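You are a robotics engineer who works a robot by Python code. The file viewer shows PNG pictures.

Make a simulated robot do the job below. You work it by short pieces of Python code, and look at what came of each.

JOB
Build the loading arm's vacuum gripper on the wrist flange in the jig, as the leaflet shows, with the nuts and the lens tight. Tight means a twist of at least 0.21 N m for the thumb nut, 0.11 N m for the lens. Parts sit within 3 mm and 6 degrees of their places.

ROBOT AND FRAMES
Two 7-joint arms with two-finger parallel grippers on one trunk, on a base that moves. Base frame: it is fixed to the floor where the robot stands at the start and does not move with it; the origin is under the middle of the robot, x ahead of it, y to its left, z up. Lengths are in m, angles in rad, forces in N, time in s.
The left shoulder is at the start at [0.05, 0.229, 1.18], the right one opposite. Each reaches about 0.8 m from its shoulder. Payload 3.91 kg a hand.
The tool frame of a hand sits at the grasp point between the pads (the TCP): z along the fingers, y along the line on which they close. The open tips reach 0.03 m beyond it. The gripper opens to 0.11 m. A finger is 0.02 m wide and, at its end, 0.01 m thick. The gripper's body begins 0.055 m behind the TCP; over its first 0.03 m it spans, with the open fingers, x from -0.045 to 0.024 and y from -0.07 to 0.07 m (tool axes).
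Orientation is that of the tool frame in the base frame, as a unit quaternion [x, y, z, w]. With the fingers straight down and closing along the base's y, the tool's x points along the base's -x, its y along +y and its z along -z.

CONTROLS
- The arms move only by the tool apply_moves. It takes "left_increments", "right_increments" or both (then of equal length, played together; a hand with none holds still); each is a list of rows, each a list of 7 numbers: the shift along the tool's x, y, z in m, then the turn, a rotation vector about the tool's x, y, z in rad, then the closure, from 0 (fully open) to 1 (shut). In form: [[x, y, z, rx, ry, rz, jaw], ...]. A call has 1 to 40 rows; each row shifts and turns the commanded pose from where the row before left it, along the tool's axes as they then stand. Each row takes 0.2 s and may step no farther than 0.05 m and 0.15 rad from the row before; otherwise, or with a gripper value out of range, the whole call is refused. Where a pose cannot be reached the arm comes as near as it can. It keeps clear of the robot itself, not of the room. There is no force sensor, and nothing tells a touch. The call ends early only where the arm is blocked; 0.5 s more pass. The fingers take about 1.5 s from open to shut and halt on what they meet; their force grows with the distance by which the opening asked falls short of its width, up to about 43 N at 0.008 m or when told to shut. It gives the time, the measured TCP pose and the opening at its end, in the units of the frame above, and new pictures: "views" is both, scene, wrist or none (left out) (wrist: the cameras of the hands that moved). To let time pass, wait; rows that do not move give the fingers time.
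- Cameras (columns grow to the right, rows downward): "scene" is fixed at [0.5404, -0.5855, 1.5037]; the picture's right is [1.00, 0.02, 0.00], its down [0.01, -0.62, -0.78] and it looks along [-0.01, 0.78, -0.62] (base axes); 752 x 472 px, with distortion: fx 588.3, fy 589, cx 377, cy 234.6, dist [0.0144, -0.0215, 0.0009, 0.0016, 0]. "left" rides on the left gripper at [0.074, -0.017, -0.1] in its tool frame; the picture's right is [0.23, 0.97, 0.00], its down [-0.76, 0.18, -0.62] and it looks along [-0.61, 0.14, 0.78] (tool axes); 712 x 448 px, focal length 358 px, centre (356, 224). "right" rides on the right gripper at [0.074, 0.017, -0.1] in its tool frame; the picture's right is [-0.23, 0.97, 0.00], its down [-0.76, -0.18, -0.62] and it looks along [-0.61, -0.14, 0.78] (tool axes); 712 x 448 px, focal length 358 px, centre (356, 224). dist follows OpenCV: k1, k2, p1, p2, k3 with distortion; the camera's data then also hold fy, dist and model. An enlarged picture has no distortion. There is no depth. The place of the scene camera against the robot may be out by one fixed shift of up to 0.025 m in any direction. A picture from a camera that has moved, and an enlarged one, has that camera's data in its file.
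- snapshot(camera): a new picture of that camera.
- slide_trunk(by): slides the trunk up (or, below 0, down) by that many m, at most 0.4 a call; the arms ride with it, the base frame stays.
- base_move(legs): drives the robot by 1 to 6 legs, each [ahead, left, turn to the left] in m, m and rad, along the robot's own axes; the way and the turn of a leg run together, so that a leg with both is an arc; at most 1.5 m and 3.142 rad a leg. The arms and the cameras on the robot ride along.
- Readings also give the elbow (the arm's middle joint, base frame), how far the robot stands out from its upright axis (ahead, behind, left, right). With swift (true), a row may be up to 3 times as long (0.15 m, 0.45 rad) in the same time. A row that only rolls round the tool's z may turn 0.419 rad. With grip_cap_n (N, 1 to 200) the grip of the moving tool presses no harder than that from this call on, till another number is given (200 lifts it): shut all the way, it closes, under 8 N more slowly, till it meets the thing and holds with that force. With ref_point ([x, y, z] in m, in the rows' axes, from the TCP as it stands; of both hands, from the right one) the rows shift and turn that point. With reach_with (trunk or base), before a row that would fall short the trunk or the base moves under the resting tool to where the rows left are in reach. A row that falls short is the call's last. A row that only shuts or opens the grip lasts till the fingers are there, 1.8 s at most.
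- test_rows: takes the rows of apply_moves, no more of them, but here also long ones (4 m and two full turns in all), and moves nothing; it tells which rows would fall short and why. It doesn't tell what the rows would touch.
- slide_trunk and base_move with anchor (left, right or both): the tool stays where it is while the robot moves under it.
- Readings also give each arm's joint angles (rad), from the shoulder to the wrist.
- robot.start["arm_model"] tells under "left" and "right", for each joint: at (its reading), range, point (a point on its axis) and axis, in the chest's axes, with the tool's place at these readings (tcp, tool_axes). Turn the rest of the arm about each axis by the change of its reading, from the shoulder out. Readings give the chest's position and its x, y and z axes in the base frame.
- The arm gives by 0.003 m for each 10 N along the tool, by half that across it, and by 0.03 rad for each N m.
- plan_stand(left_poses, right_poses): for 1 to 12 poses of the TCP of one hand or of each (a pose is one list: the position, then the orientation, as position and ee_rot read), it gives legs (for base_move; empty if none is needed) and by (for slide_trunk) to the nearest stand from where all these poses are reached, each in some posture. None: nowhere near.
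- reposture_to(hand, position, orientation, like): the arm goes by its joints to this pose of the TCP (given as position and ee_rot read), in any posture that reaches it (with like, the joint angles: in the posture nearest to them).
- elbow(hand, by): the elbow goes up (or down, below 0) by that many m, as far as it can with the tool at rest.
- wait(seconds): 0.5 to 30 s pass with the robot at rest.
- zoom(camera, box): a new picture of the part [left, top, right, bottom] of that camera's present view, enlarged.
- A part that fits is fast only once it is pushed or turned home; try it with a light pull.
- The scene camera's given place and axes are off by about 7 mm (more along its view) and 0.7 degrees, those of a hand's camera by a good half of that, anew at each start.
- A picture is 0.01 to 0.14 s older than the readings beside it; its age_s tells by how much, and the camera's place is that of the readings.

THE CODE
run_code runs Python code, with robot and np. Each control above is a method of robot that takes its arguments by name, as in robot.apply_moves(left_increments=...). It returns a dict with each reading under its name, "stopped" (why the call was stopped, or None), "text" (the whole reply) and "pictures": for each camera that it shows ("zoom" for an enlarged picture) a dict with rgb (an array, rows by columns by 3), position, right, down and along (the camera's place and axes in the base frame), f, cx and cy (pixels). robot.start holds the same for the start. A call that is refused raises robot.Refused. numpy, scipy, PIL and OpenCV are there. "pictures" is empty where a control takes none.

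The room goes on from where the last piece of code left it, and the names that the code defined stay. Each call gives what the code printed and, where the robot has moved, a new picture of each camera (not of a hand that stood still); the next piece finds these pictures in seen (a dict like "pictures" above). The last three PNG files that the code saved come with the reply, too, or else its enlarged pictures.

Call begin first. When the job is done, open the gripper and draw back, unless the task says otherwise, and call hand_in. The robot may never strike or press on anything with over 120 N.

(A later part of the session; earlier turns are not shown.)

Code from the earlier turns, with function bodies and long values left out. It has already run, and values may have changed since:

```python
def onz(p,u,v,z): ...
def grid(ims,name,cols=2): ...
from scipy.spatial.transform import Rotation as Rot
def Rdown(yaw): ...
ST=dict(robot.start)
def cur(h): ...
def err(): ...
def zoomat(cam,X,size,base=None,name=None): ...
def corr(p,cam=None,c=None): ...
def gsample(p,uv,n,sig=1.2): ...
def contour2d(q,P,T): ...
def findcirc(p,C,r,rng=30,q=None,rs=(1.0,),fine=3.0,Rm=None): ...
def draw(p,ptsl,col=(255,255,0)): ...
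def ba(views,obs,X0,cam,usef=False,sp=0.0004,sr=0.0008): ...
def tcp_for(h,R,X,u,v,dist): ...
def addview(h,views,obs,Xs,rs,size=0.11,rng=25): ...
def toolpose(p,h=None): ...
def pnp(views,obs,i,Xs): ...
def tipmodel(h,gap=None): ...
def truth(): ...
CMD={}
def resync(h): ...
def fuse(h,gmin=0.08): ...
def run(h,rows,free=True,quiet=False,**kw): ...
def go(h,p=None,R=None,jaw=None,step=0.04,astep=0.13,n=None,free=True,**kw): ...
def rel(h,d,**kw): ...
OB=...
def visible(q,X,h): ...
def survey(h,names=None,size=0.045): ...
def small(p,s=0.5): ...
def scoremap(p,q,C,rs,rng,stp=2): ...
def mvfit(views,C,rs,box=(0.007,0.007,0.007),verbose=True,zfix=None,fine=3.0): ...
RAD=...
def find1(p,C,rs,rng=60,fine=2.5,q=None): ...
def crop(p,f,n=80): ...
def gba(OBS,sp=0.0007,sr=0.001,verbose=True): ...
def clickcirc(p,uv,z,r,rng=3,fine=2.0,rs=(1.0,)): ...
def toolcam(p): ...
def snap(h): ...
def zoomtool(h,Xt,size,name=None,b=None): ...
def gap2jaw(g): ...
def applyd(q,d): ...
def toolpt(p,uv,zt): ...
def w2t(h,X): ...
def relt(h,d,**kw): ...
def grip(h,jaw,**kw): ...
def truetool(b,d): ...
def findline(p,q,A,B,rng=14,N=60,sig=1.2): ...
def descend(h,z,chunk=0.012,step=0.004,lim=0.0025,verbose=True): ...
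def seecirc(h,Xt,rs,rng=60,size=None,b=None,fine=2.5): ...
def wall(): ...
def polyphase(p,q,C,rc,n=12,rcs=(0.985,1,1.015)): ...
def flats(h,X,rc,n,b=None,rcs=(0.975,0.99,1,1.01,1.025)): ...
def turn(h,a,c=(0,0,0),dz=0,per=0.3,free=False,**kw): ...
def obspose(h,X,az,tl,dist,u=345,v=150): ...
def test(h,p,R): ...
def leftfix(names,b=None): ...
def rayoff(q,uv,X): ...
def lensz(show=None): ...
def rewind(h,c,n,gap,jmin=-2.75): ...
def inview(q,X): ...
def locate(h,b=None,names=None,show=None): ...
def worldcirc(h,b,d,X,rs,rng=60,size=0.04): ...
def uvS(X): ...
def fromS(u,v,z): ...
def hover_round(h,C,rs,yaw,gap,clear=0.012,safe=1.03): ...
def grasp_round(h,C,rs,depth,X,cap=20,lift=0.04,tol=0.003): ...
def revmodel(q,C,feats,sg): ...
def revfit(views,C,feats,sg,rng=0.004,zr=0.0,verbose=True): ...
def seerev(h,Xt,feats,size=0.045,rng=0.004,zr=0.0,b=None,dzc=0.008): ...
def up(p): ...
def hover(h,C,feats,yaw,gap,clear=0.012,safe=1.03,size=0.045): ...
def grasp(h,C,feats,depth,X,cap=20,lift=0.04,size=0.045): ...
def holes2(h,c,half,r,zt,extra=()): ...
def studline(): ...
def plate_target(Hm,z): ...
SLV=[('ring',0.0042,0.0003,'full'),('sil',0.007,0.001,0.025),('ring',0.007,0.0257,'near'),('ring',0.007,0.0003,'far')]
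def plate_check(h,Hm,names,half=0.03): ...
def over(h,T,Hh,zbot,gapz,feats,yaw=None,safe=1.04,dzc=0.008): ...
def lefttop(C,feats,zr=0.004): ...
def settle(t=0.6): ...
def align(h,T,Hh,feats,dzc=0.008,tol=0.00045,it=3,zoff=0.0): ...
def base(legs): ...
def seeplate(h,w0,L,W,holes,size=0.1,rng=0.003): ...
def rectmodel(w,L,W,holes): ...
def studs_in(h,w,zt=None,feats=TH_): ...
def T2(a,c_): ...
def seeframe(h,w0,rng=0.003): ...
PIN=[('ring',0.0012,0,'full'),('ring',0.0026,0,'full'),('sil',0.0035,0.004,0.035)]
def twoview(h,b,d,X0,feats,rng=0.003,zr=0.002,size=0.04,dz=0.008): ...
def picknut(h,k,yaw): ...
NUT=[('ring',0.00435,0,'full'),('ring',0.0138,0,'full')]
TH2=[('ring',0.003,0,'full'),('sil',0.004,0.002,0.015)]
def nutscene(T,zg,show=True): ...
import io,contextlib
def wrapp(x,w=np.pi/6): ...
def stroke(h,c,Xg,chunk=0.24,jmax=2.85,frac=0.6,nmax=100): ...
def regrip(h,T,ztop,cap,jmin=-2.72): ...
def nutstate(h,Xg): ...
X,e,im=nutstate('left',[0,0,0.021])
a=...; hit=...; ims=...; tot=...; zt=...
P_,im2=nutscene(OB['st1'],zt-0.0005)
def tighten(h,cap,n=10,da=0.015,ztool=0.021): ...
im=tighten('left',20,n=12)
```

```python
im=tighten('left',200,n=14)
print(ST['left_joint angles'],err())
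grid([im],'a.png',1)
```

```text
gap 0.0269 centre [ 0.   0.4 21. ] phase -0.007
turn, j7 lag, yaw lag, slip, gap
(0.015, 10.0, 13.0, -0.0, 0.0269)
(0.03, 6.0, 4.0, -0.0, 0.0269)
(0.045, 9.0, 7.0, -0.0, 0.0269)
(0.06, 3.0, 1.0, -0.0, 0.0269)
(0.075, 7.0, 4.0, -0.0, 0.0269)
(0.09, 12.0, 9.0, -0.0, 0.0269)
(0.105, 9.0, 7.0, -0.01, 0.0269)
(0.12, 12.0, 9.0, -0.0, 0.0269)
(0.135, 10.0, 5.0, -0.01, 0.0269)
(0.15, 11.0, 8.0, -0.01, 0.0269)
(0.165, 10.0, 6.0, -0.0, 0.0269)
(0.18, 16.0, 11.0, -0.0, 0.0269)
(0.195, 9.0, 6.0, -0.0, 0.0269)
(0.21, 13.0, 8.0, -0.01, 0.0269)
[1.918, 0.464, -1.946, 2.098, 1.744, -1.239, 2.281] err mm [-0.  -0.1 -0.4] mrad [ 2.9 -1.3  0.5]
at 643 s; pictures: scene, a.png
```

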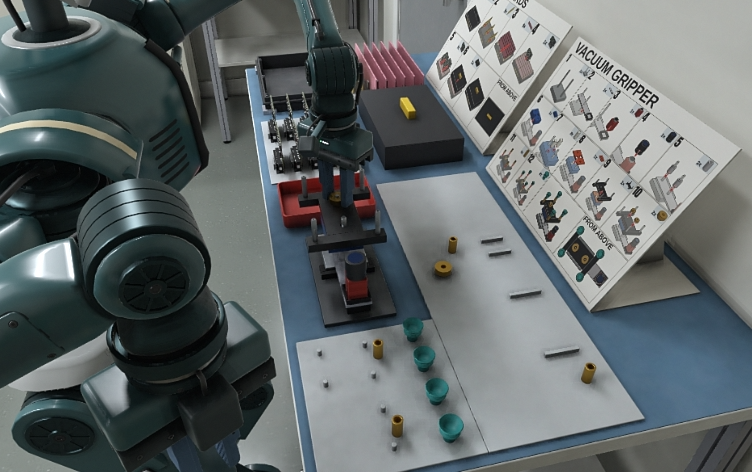

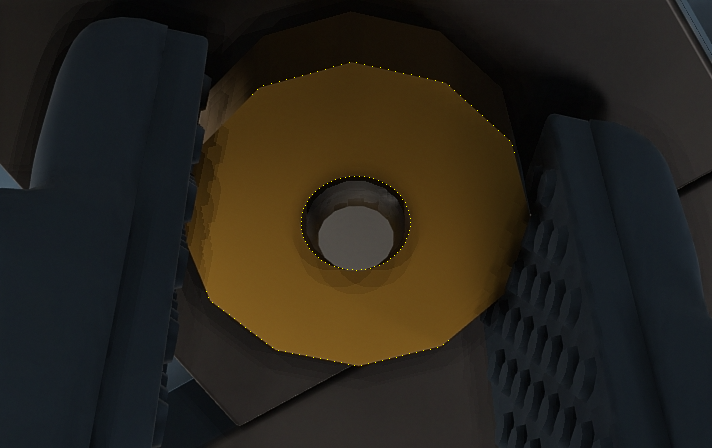

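```python
def more(h,n,da=0.02,ztool=0.021,stop_slip=0.05):
    sg=1 if h=='right' else -1
    X,e0,_=nutstate(h,[0,0,ztool]); j0=sg*ST[h+'_joint angles'][6]; log=[]
    for k in range(n):
        turn(h,da); X,e,im=nutstate(h,X); s=-wrapp(e-e0)
        log.append((round(da*(k+1),3),round((j0+da*(k+1)-sg*ST[h+'_joint angles'][6])*1e3),round(ST['err'][1][2]*1e3),round(s,3),ST[h+'_finger_gap']))
        if s>stop_slip: break
    print('turn, d j7 lag, yaw err, slip, gap'); [print(tuple(map(float,l))) for l in log]
    return im
im=more('left',12)
print(ST['left_joint angles'],err())
z=zoomat('scene',fromS(0,0.03,0.94),0.2)
grid([im,z['rgb']],'a.png',2)
```

```text
turn, d j7 lag, yaw err, slip, gap
(0.02, -1.0, 0.0, -0.0, 0.0269)
(0.04, -2.0, -1.0, -0.0, 0.0269)
(0.06, -3.0, -3.0, -0.0, 0.0269)
(0.08, -9.0, -4.0, -0.0, 0.0269)
(0.1, -3.0, 1.0, -0.0, 0.0269)
(0.12, 0.0, 0.0, -0.0, 0.0269)
(0.14, -3.0, 0.0, -0.0, 0.0269)
(0.16, 0.0, 0.0, -0.0, 0.0269)
(0.18, 2.0, 0.0, -0.0, 0.0269)
(0.2, 5.0, 1.0, -0.0, 0.0269)
(0.22, 5.0, 1.0, -0.0, 0.0269)
(0.24, 10.0, 2.0, -0.0, 0.0269)
[1.918, 0.464, -1.943, 2.101, 1.738, -1.244, 2.051] err mm [-0.1 -0.3 -0.5] mrad [ 5.3 -7.3  2.2]
at 648 s; pictures: scene, left, a.png
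```

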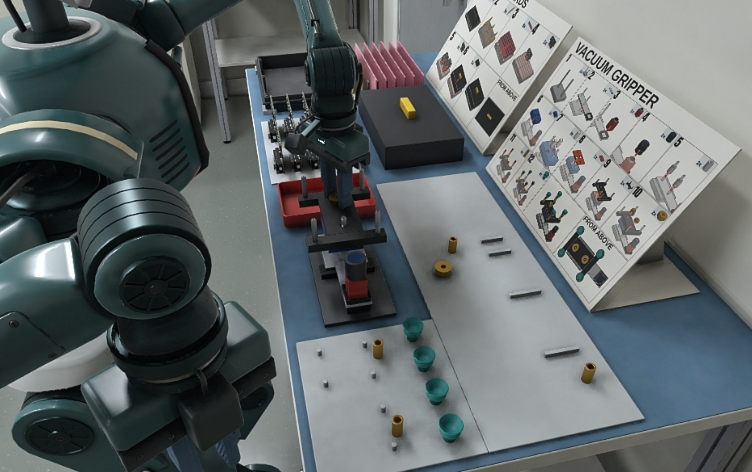

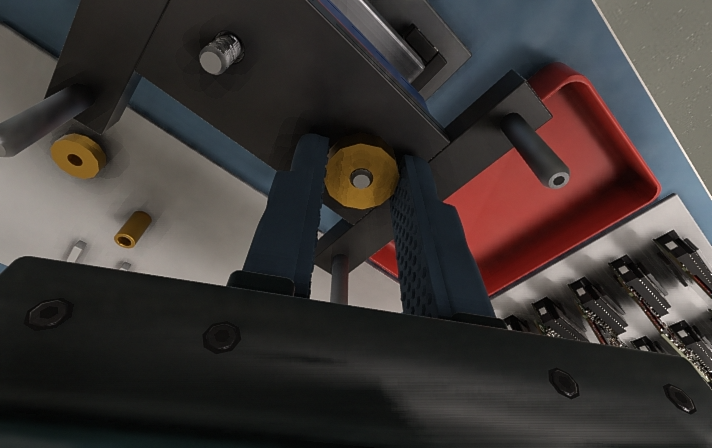

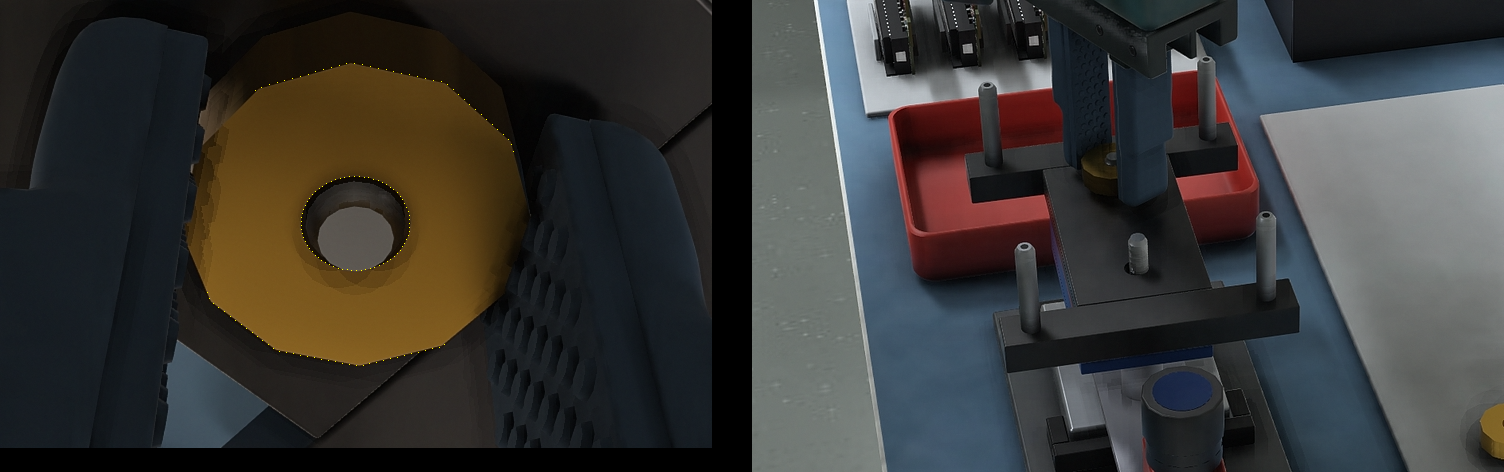

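```python
im=more('left',14,da=0.025)
print(ST['left_joint angles'],err())
z=zoomat('scene',fromS(0,0.03,0.94),0.2)
grid([im,z['rgb']],'a.png',2)
```

```text
turn, d j7 lag, yaw err, slip, gap
(0.025, -8.0, -1.0, -0.0, 0.0269)
(0.05, -6.0, 1.0, -0.0, 0.0269)
(0.075, -2.0, 4.0, -0.0, 0.0269)
(0.1, -5.0, 2.0, 0.005, 0.0269)
(0.125, -3.0, -1.0, -0.0, 0.0269)
(0.15, 1.0, 3.0, 0.005, 0.0269)
(0.175, -5.0, 3.0, 0.03, 0.0269)
(0.2, -4.0, 2.0, 0.055, 0.0269)
[1.901, 0.473, -1.925, 2.101, 1.733, -1.257, 1.847] err mm [-0.6 -1.1 -0.5] mrad [-0.6 -3.2  1.6]
at 652 s; pictures: scene, left, a.png
```

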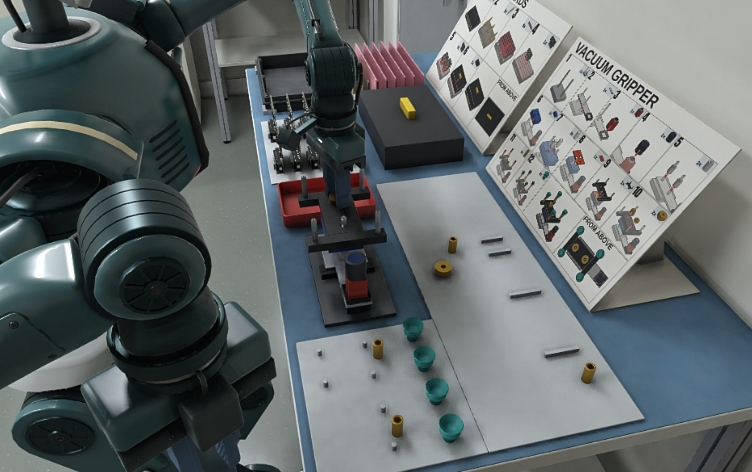

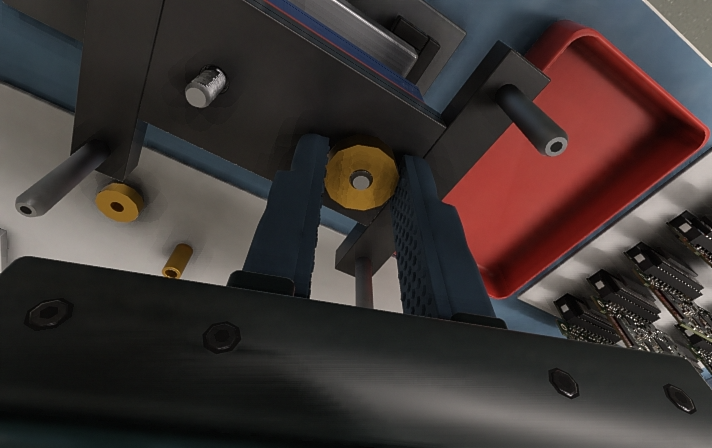

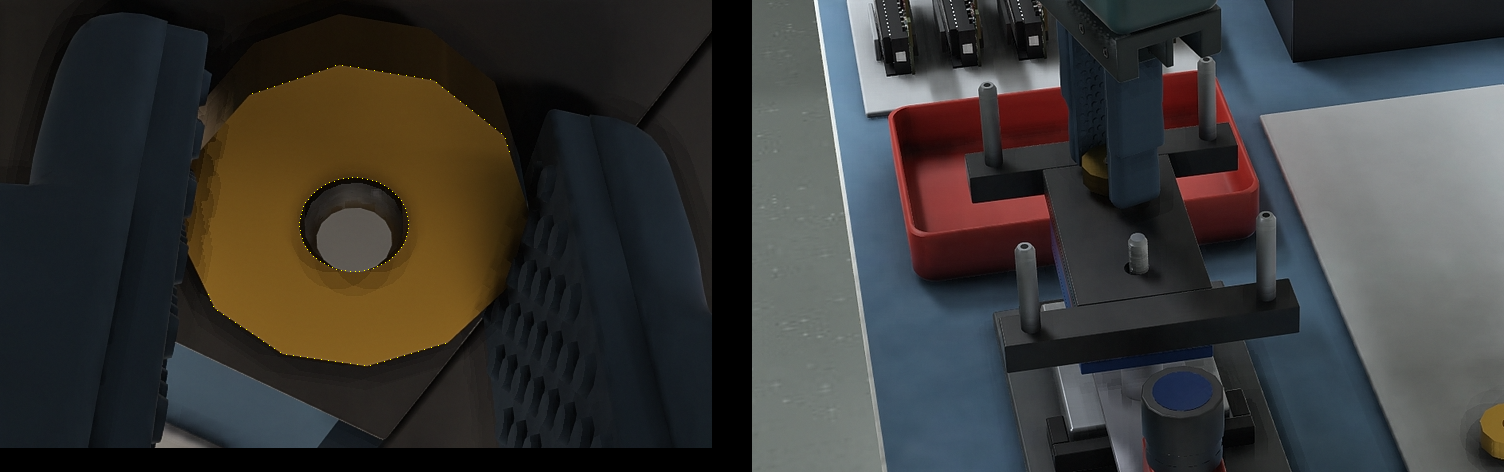

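```python
import cv2
def flowrot(h,A,B,show=False):
    # motion of the tool between pictures A and B from the static background
    q=toolcam(A); S=corr(A)
    ga=cv2.cvtColor(A['rgb'],cv2.COLOR_RGB2GRAY); gb=cv2.cvtColor(B['rgb'],cv2.COLOR_RGB2GRAY)
    m=np.full(ga.shape,255,np.uint8); H,W=ga.shape
    if h=='left':
        cv2.fillPoly(m,[np.array([[0,245],[200,262],[265,120],[470,125],[540,295],[W,335],[W,H],[0,H]])],0)
    else:
        cv2.fillPoly(m,[np.array([[W-x,y] for x,y in [[0,245],[200,262],[265,120],[470,125],[540,295],[W,335],[W,H],[0,H]]])],0)
    p0=cv2.goodFeaturesToTrack(ga,200,0.02,8,mask=m)
    p1,st,e=cv2.calcOpticalFlowPyrLK(ga,gb,p0,None,winSize=(15,15),maxLevel=2)
    p0=p0[st[:,0]==1,0]; p1=p1[st[:,0]==1,0]
    P=[]
    p,R=cur(h)
    for u,v in p0:
        X=onz(S,u,v,0.9444); uu,vv=uvS(X)[:2]
        if not(abs(uu)<0.058 and -0.04<vv<0.1): X=onz(S,u,v,0.86)
        P.append(R.T@(X-p))
    P=np.array(P)
    def pr(P):
        d=P-q['position']; return np.c_[q['cx']+q['f']*(d@q['right'])/(d@q['along']),q['cy']+q['f']*(d@q['down'])/(d@q['along'])]
    from scipy.optimize import least_squares
    f=lambda x:(pr(Rot.from_rotvec(-x[3:]).apply(P-x[:3]))-pr(P)-(p1-p0)).ravel()
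    r=least_squares(f,np.zeros(6),loss='soft_l1',f_scale=0.1)
    print('n',len(P),'tool moved mm',(r.x[:3]*1e3).round(2),'mrad',(r.x[3:]*1e3).round(1),'med res',np.median(abs(r.fun)).round(3))
    return r.x
A=snap('left'); ja=ST['left_joint angles']
grip('left',gap2jaw(0.037)); settle(0.6)
B=snap('left'); print(ja,ST['left_joint angles'],err())
x=flowrot('left',A,B)
```

```text
[1.901, 0.473, -1.925, 2.101, 1.733, -1.257, 1.847] [1.901, 0.473, -1.925, 2.1, 1.733, -1.257, 1.836] err mm [-0.5 -0.9 -0.5] mrad [-2.6 -3.7 -9.1]
n 107 tool moved mm [-0.05 -0.1   0.45] mrad [-1.2  0.3 16.9] med res 0.183
at 654 s; pictures: scene, left
```

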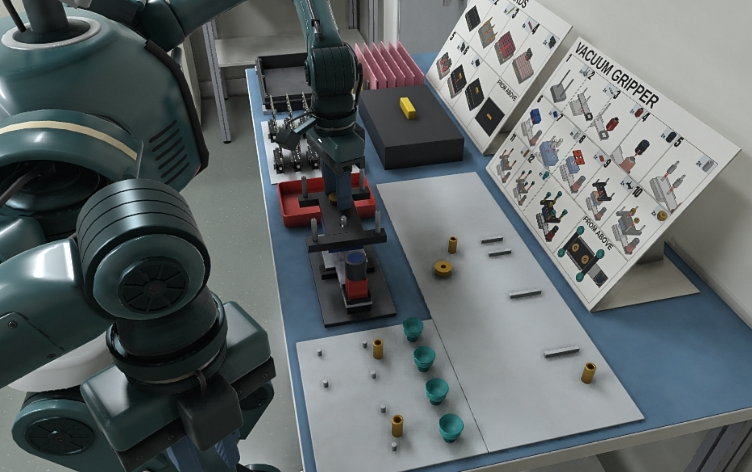

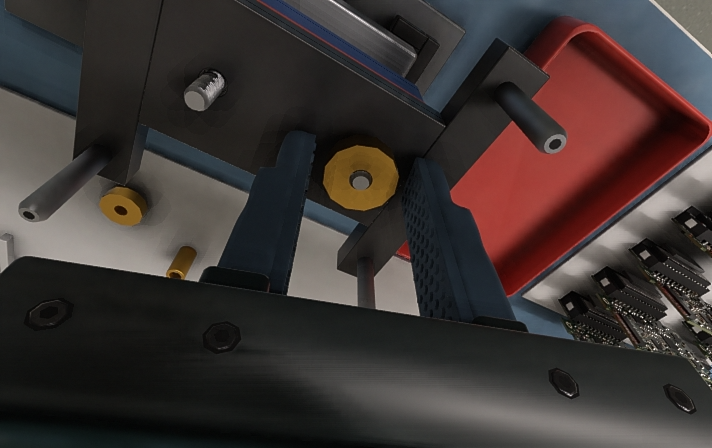

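```python
resync('left')
rel('left',[0,0,0.065],step=0.02)
print(err(),CMD['left'][0],ST['left_joint angles'])
print(test('left',[OB['n2'][0],OB['n2'][1],0.8902],Rdown(0.3)))
Hn,ims=picknut('left','n2',0.3)
print(Hn)
grid(ims,'a.png',2)
```

```text
err mm [0.  1.5 2.4] mrad [-0.  -0.   0.5] [0.4687  0.20995 1.0445 ] [1.991, 0.501, -1.819, 2.086, 1.876, -1.363, 1.794]
every row is in reach
err mm [ 0.9  0.3 -0.9] mrad [3.9 1.3 0.7] [1.623, 0.007, -1.929, 1.175, 1.761, -1.269, 1.183]
  fit [ 0.82  0.19 41.77] score 1.0
  flats off 0.168 rc 14.14
  fit [-0.19  0.59 21.2 ] score 1.0
gap 0.0261 err mm [ 0.5 -0.2 -1. ] mrad [ 0.7 -3.2 -2. ]
  fit [-0.12  0.25 21.2 ] score 0.84
gap 0.0261
  flats off -0.007 rc 14.0
  seen [-0.09  0.28 21.2 ] r 4.371 by-size [ 2.54 -0.4  16.72] q 0.87 0.22 0.97
[-0.00012  0.00025  0.0212 ]
at 663 s; pictures: scene, left, a.png
```

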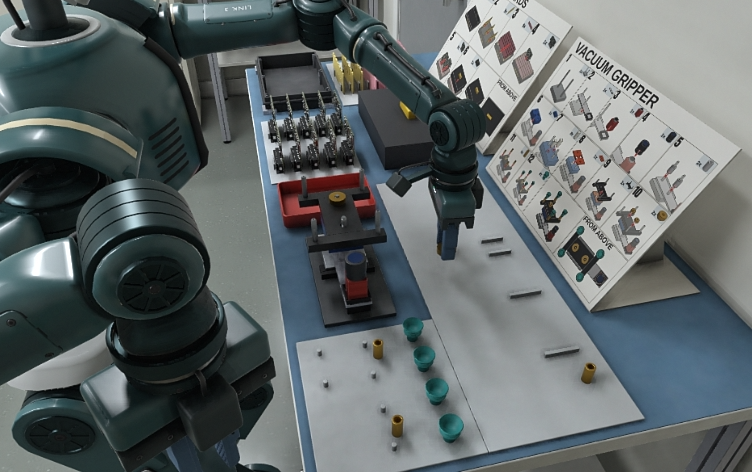

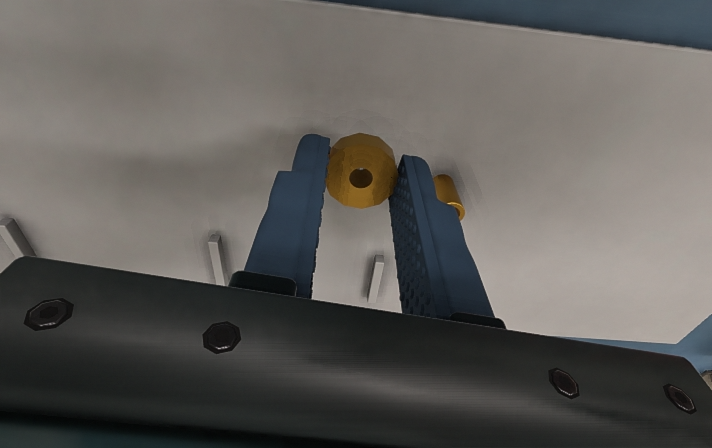

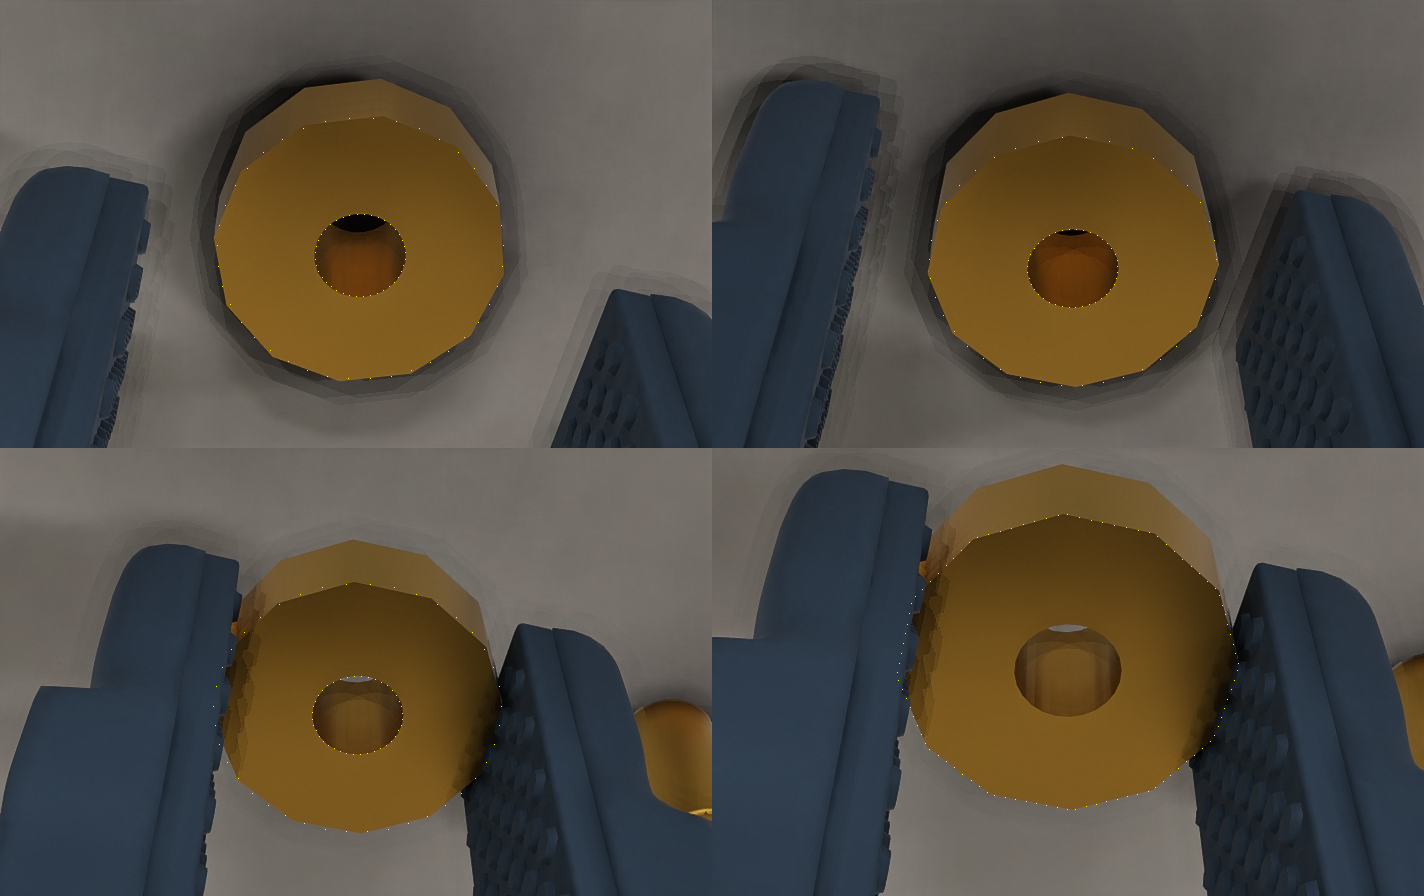

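```python
T=OB['st2']
X,im0=over('left',T,Hn,0.0355,0.036,TH2,yaw=1.25,safe=1.045)
print(ST['left_joint angles'])
e,im1=align('left',T,Hn,TH2)
grid([im0,im1],'a.png',2)
```

```text
err mm [ 0.6 -1.5 -0.7] mrad [ 3.5 -1.8  2.1] gap 0.0261
  fit [-0.37  1.22 71.43] score 1.31
[2.049, 0.265, -1.89, 1.955, 1.948, -1.25, 2.555]
  fit [-1.05  0.95 71.43] score 1.33
   offset [-0.93  0.7 ] err mm [ 0.6 -1.5 -0.7] mrad [ 3.5 -1.8  2.1]
  fit [-0.12  0.73 71.44] score 1.31
   offset [-0.    0.48] err mm [-0.2 -2.   0.1] mrad [ 2.  -0.  -0.9]
  fit [ 0.54 -0.49 71.33] score 1.29
   offset [ 0.66 -0.74] err mm [-0.8 -0.5 -1.3] mrad [ 1.8 -0.  -0.8]
at 670 s; pictures: scene, left, a.png
```

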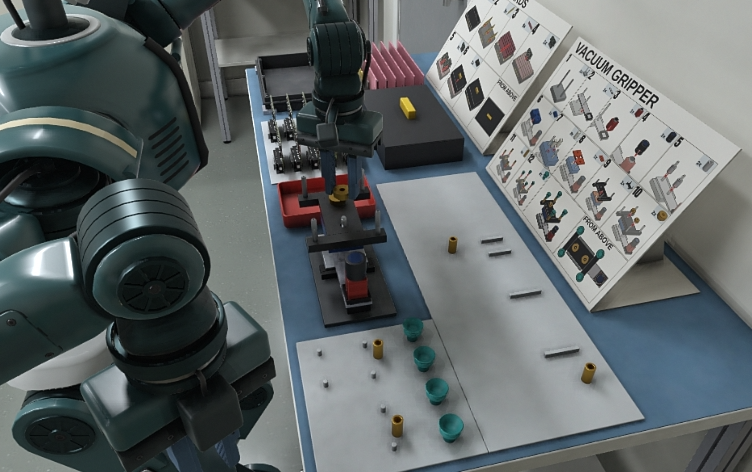

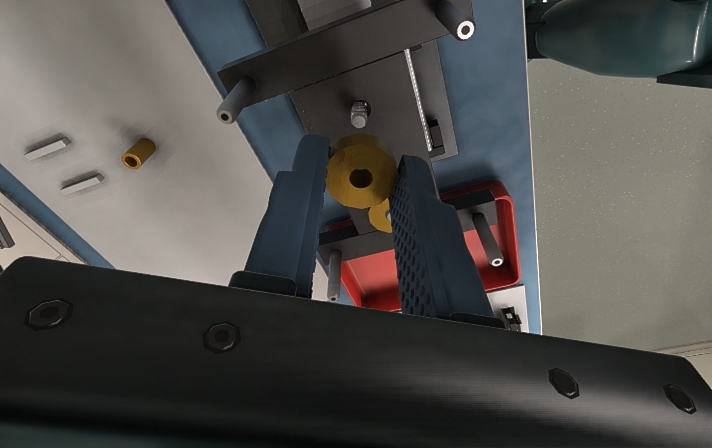

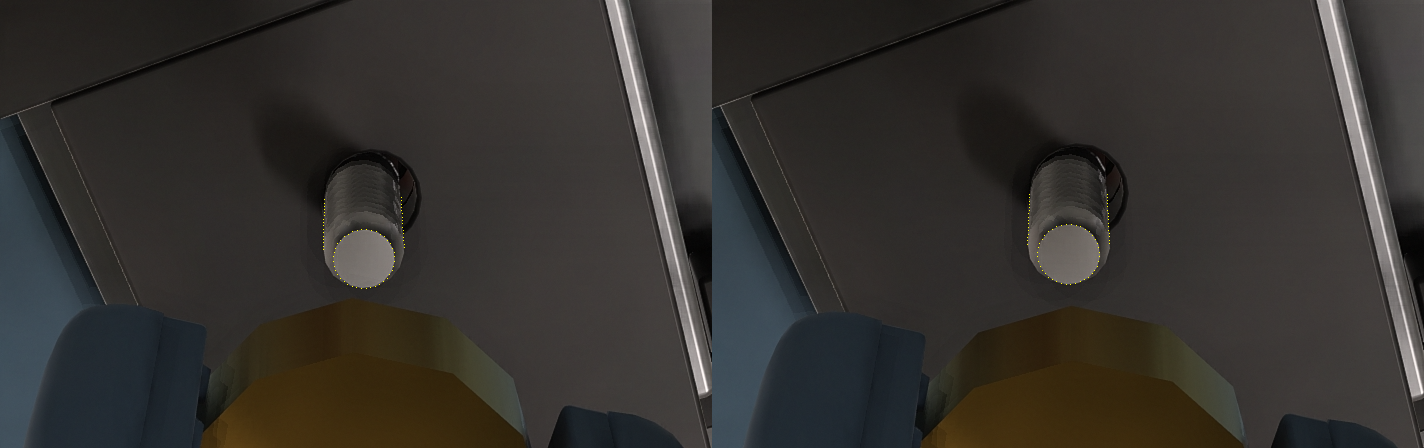

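```python
relt('left',[0.0003,-0.0004,0])
descend('left',T[2]+0.0355+0.004,chunk=0.016,step=0.006); settle()
P_,im=nutscene(T,T[2]+0.004+0.014)
z=zoomtool('left',[0,0,0.03],0.05)
print(err())
grid([im,z['rgb']],'a.png',2)
```

```text
[(1.0156, -0.2, 0.6, 1.1), (0.9999, 0.5, -0.1, -0.5)]
  scene: nut top z 979.33 lateral x 0.29
err mm [ 0.5 -0.1 -0.5] mrad [ 1.5 -0.  -0.7]
at 673 s; pictures: scene, left, a.png
```

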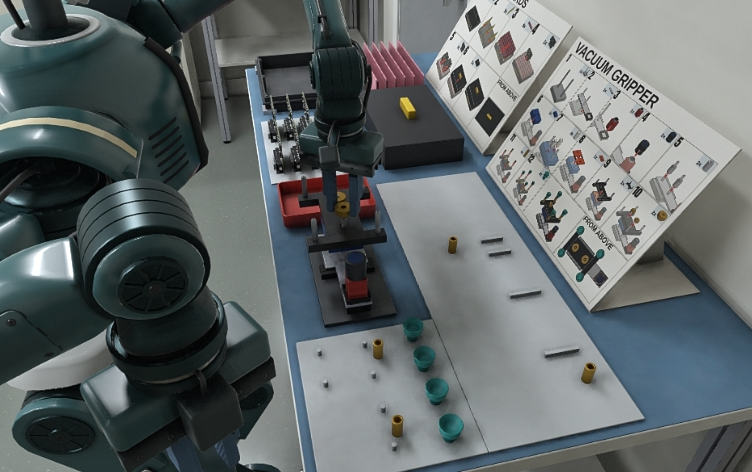

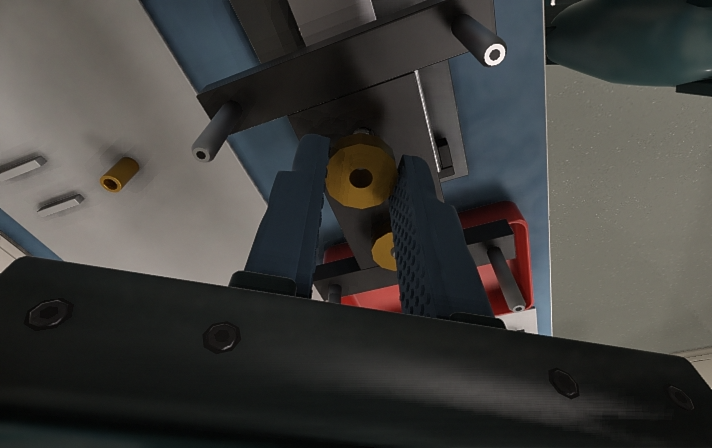

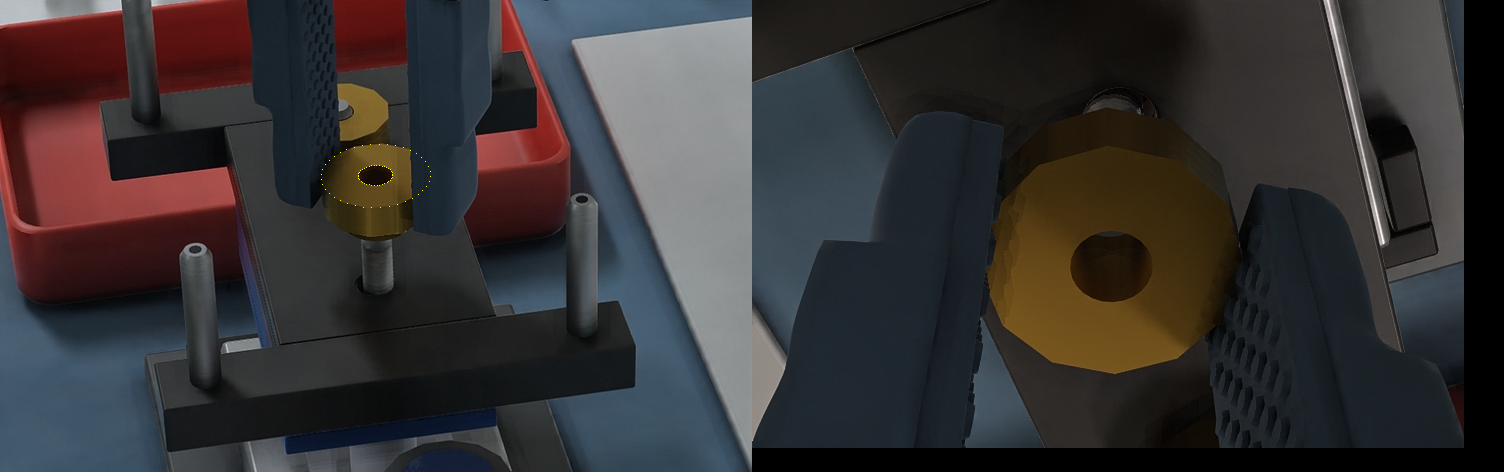

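```python
ok=descend('left',0.9845,chunk=0.002,step=0.002,lim=0.0022); settle()
P_,im=nutscene(T,0.9645)
X,e,im2=nutstate('left',[0,0,0.0212])
print(ok,err(),(X*1e3).round(2),e)
grid([im,im2],'a.png',2)
```

```text
[(0.9979, -0.7, -0.3, 0.9), (0.9959, 1.0, 0.4, 0.9), (0.9939, -0.2, 0.0, 2.0), (0.9919, 0.3, 0.1, 0.8), (0.9899, 0.7, 0.5, 1.2), (0.9879, 0.1, -0.3, 1.1), (0.9859, -1.2, -1.0, 0.8), (0.9845, 0.2, -0.4, 1.3)]
  scene: nut top z 964.78 lateral x -0.36
True err mm [ 0.2 -0.4  1.3] mrad [ 1.5 -0.  -0.7] [-0.1   0.28 21.2 ] -0.01179938779914963
at 679 s; pictures: scene, left, a.png
```

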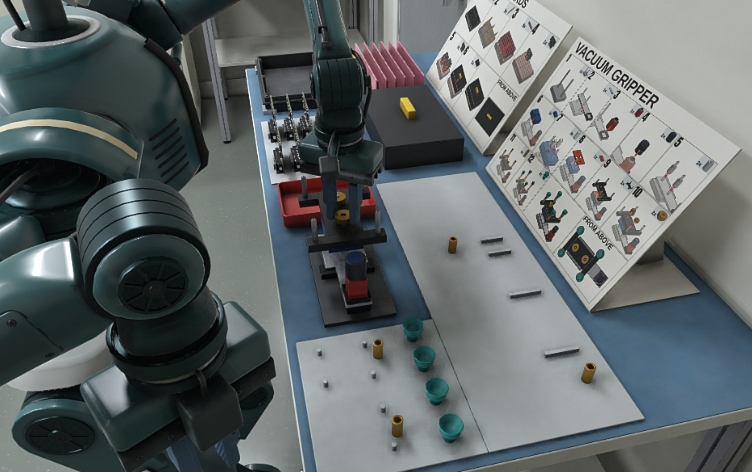

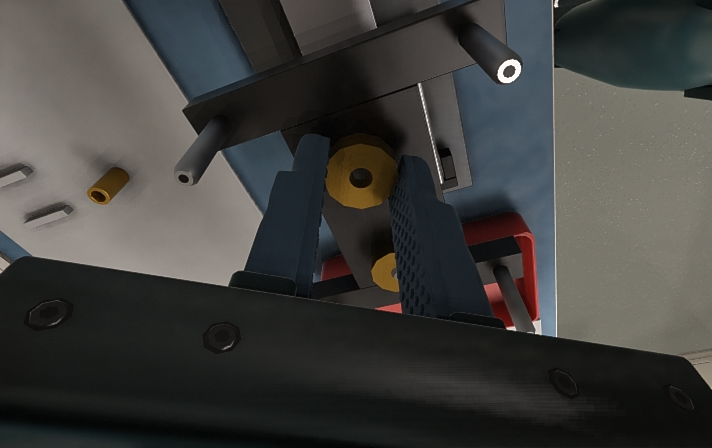

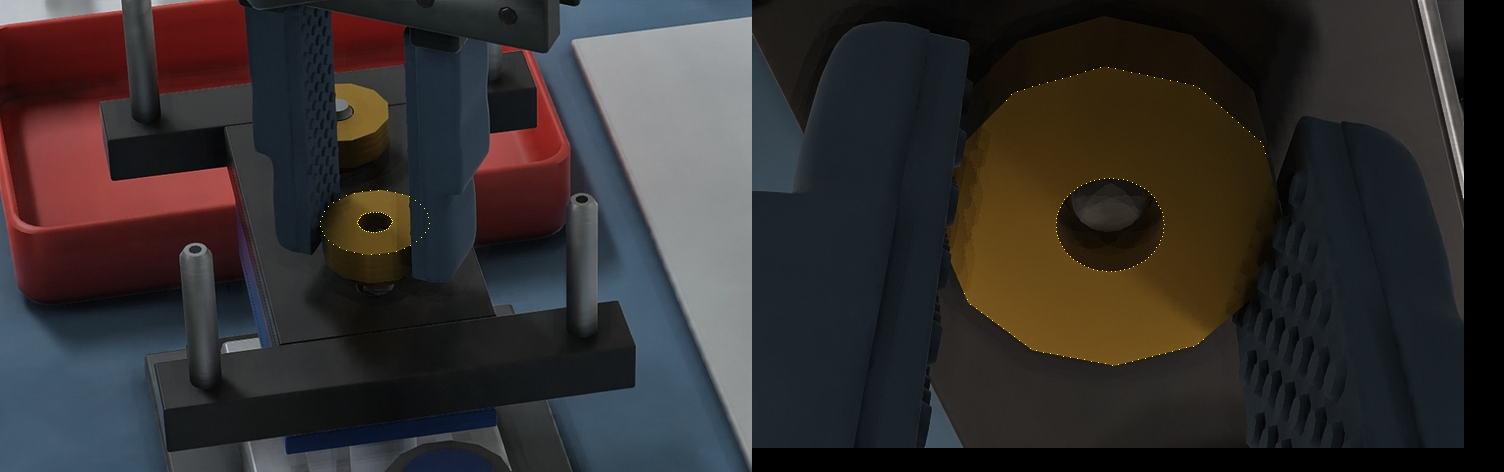

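```python
rel('left',[0,0,-0.002],free=False); settle()
P_,im=nutscene(T,0.9636); print(err())
grip('left',1.0,grip_cap_n=15)
adv,hit,im2=stroke('left',[0,0.00017],[0,0,0.021])
P_,im3=nutscene(T,0.9626); print(err(),ST['left_joint angles'])
grid([im,im2,im3],'a.png',2)
```

```text
scene: nut top z 963.71 lateral x -0.20
err mm [0.4 0.2 2.3] mrad [ 1.5 -0.  -0.7]
[(0.24, 0.09, -4, 1.9), (0.48, 0.0, 0, 1.9), (0.72, 0.0, -4, 1.8), (0.96, 0.0, -2, 1.8), (1.2, 0.0, 0, 1.8), (1.44, 0.0, -1, 1.7), (1.68, 0.0, -6, 1.7), (1.92, 0.0, -1, 1.6), (2.16, 0.0, -6, 1.6), (2.4, 0.0, -1, 1.5), (2.64, 0.0, -1, 1.5), (2.88, 0.0, -3, 1.4), (3.12, 0.0, -5, 1.4), (3.36, 0.01, -4, 1.3), (3.6, 0.0, -2, 1.9), (3.84, 0.0, -3, 1.8), (4.08, 0.0, -1, 1.8), (4.32, -0.01, -4, 1.7), (4.56, 0.0, -4, 1.7), (4.8, 0.0, -3, 1.6), (5.04, 0.0, -1, 1.6), (5.28, 0.01, -1, 1.5)] nut in hand [-0.5  0.3 21. ] advance 5.18
  scene: nut top z 962.71 lateral x -0.20
err mm [ 0.2 -1.5  1.5] mrad [-2.1 -1.4 -0.9] [1.716, 0.316, -1.712, 1.974, 1.658, -1.428, -2.634]
at 696 s; pictures: scene, left, a.png
```

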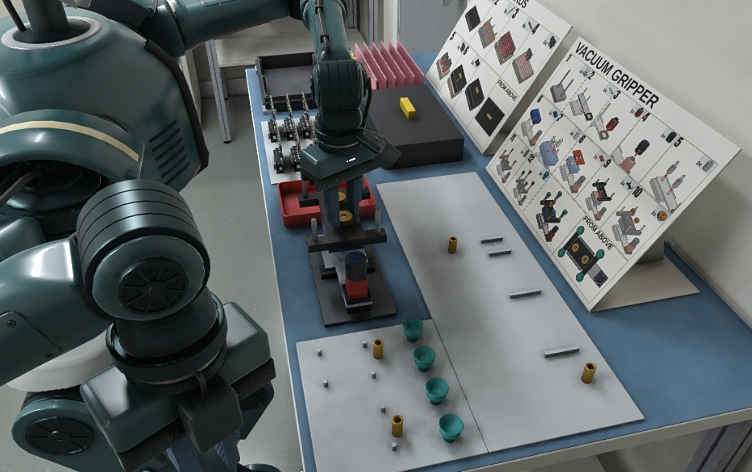

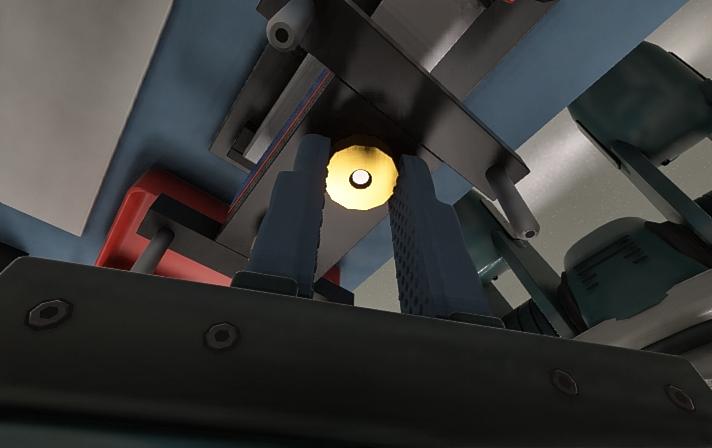

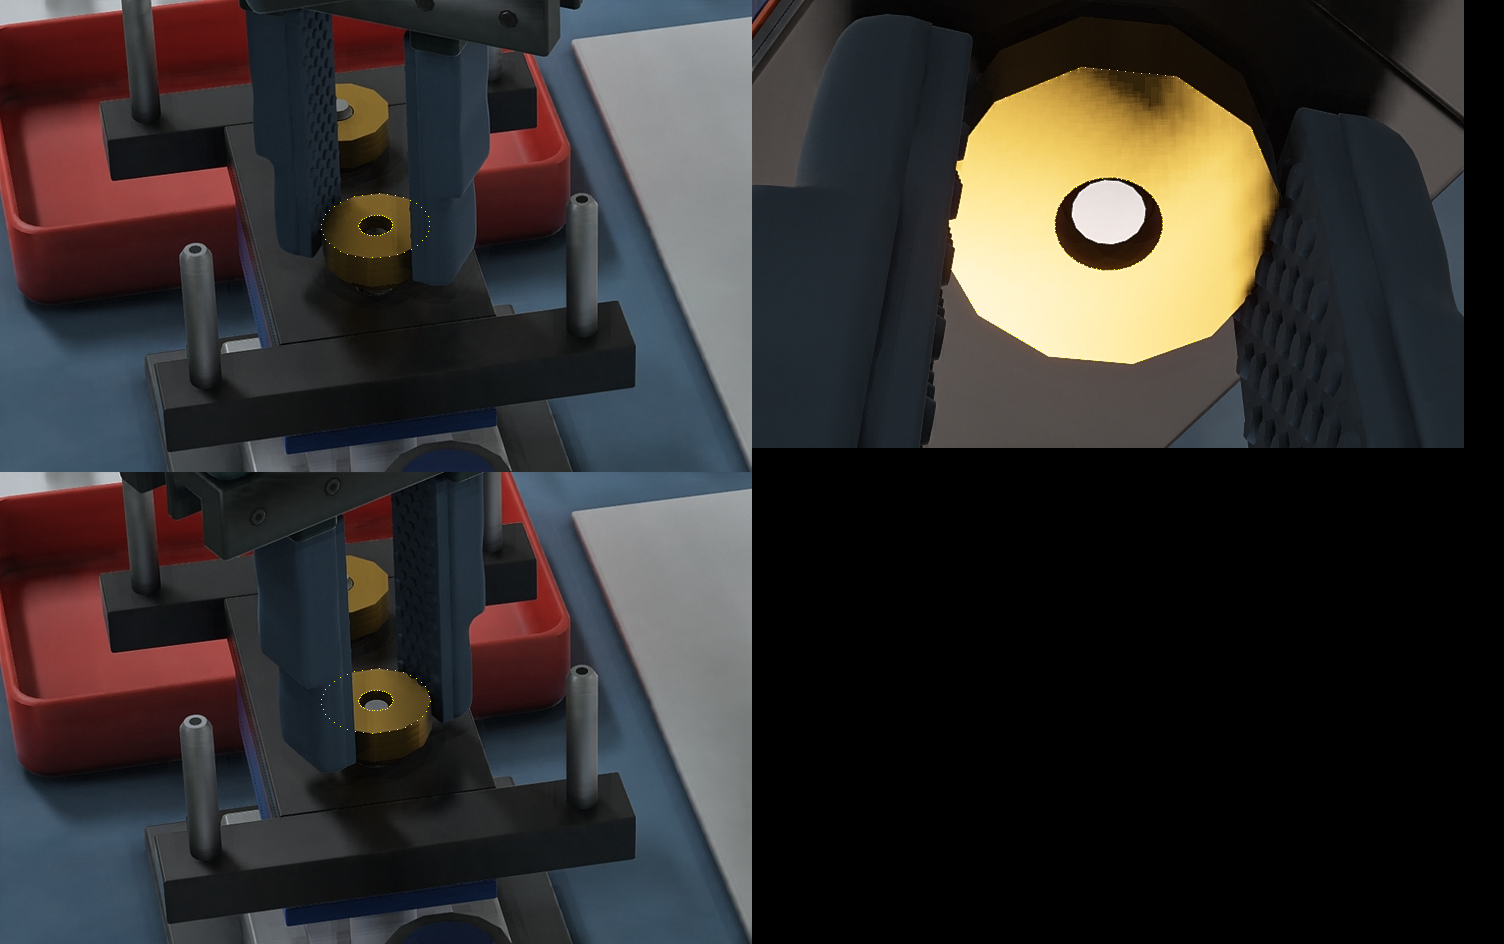

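```python
zt=0.9627; ims=[]
for k in range(3):
    zt,im=regrip('left',T,zt,14)
    adv,hit,im2=stroke('left',[0,0.00017],[0,0,0.021])
    zt-=adv/(2*np.pi)*0.00125
    if hit: print('HIT'); break
P_,im3=nutscene(T,zt); print(err(),ST['left_joint angles'])
grid([im2,im3],'a.png',2)
```

```text
scene: nut top z 962.69 lateral x -0.13
  fit [ 0.96  0.66 20.18] score 0.98
  regrip shift [ 0.8  0.5 -0.8] gap 0.0262 err mm [ 0.4 -0.2 -0. ] mrad [ 1.8  2.4 -1.7]
[(0.24, 0.0, -4, -0.1), (0.48, 0.0, -6, -0.1), (0.72, 0.0, -6, -0.2), (0.96, -0.01, -7, -0.2), (1.2, 0.01, -11, -0.3), (1.44, -0.01, -7, -0.3), (1.68, 0.0, -7, -0.4), (1.92, 0.0, -8, 0.7), (2.16, -0.0, -11, 0.7), (2.4, 0.0, -8, 0.6), (2.64, 0.0, -6, 0.6), (2.88, -0.11, -4, 2.7), (3.12, -0.01, -5, 2.7), (3.36, 0.01, -9, 2.6), (3.6, -0.01, -10, 2.6), (3.84, 0.01, -6, 2.5), (4.08, -0.0, -6, 2.5), (4.32, 0.01, -10, 2.4), (4.56, -0.02, -9, 2.4), (4.8, 0.0, -8, 1.2), (5.04, 0.01, -10, 1.2), (5.28, 0.0, -5, 1.1), (5.52, 0.0, -6, 1.1)] nut in hand [ 1.  -0.1 21. ] advance 5.64
  scene: nut top z 961.51 lateral x -0.18
  fit [-1.03 -0.36 23.15] score 1.24
  regrip shift [-0.8 -0.3  2.2] gap 0.0272 err mm [-0.2 -0.1  0.7] mrad [ 0.6  0.6 -6.9]
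[(0.24, 0.0, 0, 0.6), (0.48, 0.0, -6, 1.4), (0.72, 0.0, -5, 1.3), (0.96, 0.0, -8, 1.3), (1.2, 0.0, -9, 1.3), (1.44, 0.0, -5, 1.3), (1.68, 0.01, -8, 1.0), (1.92, 0.0, -9, 1.0), (2.16, 0.0, -7, 1.0), (2.4, 0.0, -7, 1.1), (2.64, 0.0, -11, 1.0), (2.88, 0.0, -8, 1.0), (3.12, 0.01, -7, 1.0), (3.36, 0.0, -9, 1.0), (3.6, 0.0, -9, 0.9), (3.84, -0.01, -3, 0.9), (4.08, 0.01, -5, 0.9), (4.32, 0.01, -8, 0.1), (4.56, 0.0, -4, 0.1), (4.8, 0.0, -12, -0.0), (5.04, 0.0, -10, -0.0)] nut in hand [ 0.5  0.2 21. ] advance 5.01
  scene: nut top z 960.66 lateral x 0.04
  fit [ 0.66  0.06 20.74] score 1.02
  regrip shift [ 0.5  0.  -0.3] gap 0.0263 err mm [ 0.5 -0.5 -0.8] mrad [ 1.8  1.7 -4.3]
[(0.24, 0.12, -11, 0.5), (0.48, 0.01, -11, 0.5), (0.72, 0.0, -5, 0.5), (0.96, 0.0, -8, 0.4), (1.2, 0.0, -8, 0.4), (1.44, -0.0, -9, 0.4), (1.68, 0.0, -11, -0.0), (1.92, 0.0, -11, -0.1), (2.16, -0.01, -13, -0.1), (2.4, 0.0, -9, -0.2), (2.64, 0.0, -8, -0.2), (2.88, 0.01, -8, -0.2), (3.12, 0.0, -9, -0.3), (3.36, -0.01, -8, -0.3), (3.6, 0.0, -13, -0.3), (3.84, 0.01, -12, -0.4), (4.08, 0.0, -13, -0.3), (4.32, -0.0, -10, -0.4), (4.56, 0.0, -11, -0.4), (4.8, 0.0, -6, -0.4), (5.04, 0.0, -11, -0.4), (5.28, 0.01, -10, -0.3)] nut in hand [ 0.7  0.1 21. ] advance 5.14
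  scene: nut top z 959.44 lateral x 0.60
err mm [ 0.5  0.8 -0.3] mrad [ 2.1  2.1 -9.6] [1.702, 0.309, -1.728, 1.967, 1.644, -1.419, -2.752]
at 767 s; pictures: scene, left, a.png
```

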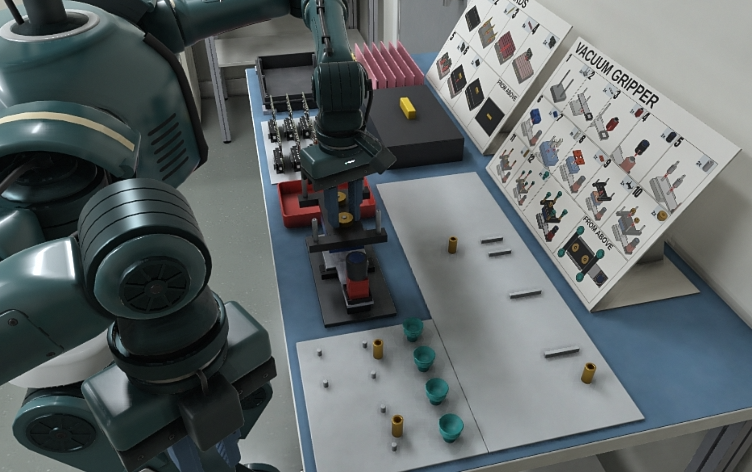

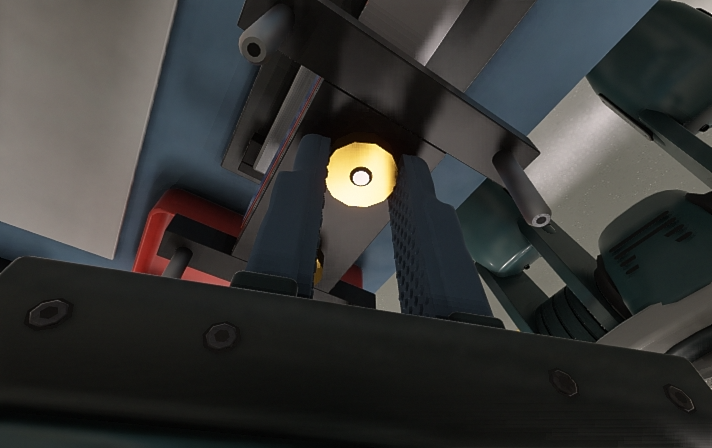

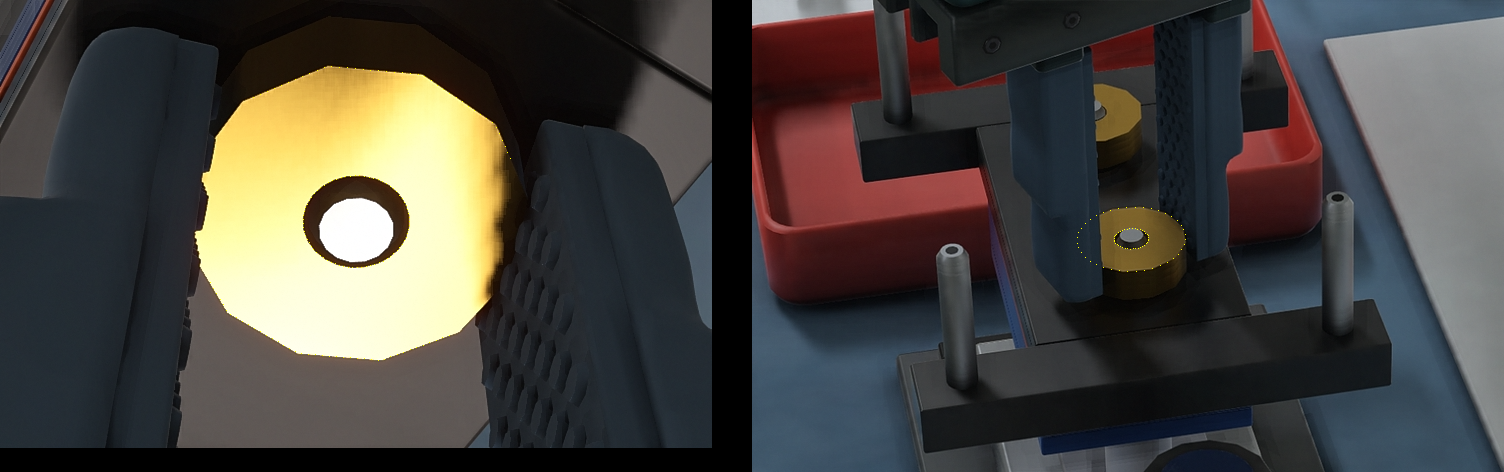

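```python
grip('left',gap2jaw(0.037)); resync('left')
rel('left',[0,0,0.07],step=0.025)
turn('left',-5.3,per=0.4,free=True)
print(PIN,SLV,TH2,NUT,RAD, list(OB.keys()))
print(CMD['left'],ST['left_joint angles'])
```

```text
[('ring', 0.0012, 0, 'full'), ('ring', 0.0026, 0, 'full'), ('sil', 0.0035, 0.004, 0.035)] [('ring', 0.0042, 0.0003, 'full'), ('sil', 0.007, 0.001, 0.025), ('ring', 0.007, 0.0257, 'near'), ('ring', 0.007, 0.0003, 'far')] [('ring', 0.003, 0, 'full'), ('sil', 0.004, 0.002, 0.015)] [('ring', 0.00435, 0, 'full'), ('ring', 0.0138, 0, 'full')] {'slA': [0.0042, 0.0068], 'slB': [0.0042, 0.007], 'slC': [0.0042, 0.0068], 'slD': [0.0042, 0.0068], 'f1': [0.006, 0.0075], 'f2': [0.006, 0.0075], 'lens': [0.01147], 'c1': [0.015], 'c2': [0.015], 'c3': [0.015], 'c4': [0.015], 'n1': [0.0042, 0.0138], 'n2': [0.0042, 0.0138], 'sp1': [0.0046, 0.0088], 'sp2': [0.0046, 0.0088], 'cam': [0.0089, 0.0112], 'bh1': [0.0046], 'bh2': [0.0046], 'st2': [0.003], 'b0': [0.0046], 'b1': [0.0046], 'b2': [0.0078], 'b3': [0.0078], 'fh1': [0.0046], 'fh2': [0.0046], 'st1': [0.003], 'mount': [0.008927], 'h+': [0.0078], 'h-': [0.0078]} ['slA', 'slB', 'slC', 'slD', 'f1', 'f2', 'lens', 'c1', 'c2', 'c3', 'c4', 'n1', 'n2', 'sp1', 'sp2', 'cam', 'bh1', 'bh2', 'sock', 'orange', 'fh1', 'fh2', 'st1', 'st2', 'b0', 'b1', 'b2', 'b3', 'mount', 'h+', 'h-', 'p0', 'p1', 'p2', 'p3']
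(array([0.48423333, 0.15133333, 1.05196667]), array([[-0.40638739, -0.91369713, -0.00261556],
       [-0.91369987,  0.40638102,  0.00264987],
       [-0.00135827,  0.00346671, -0.99999307]])) [2.393, 0.127, -2.182, 1.946, 2.318, -0.979, 2.218]
at 773 s; pictures: scene, left
```

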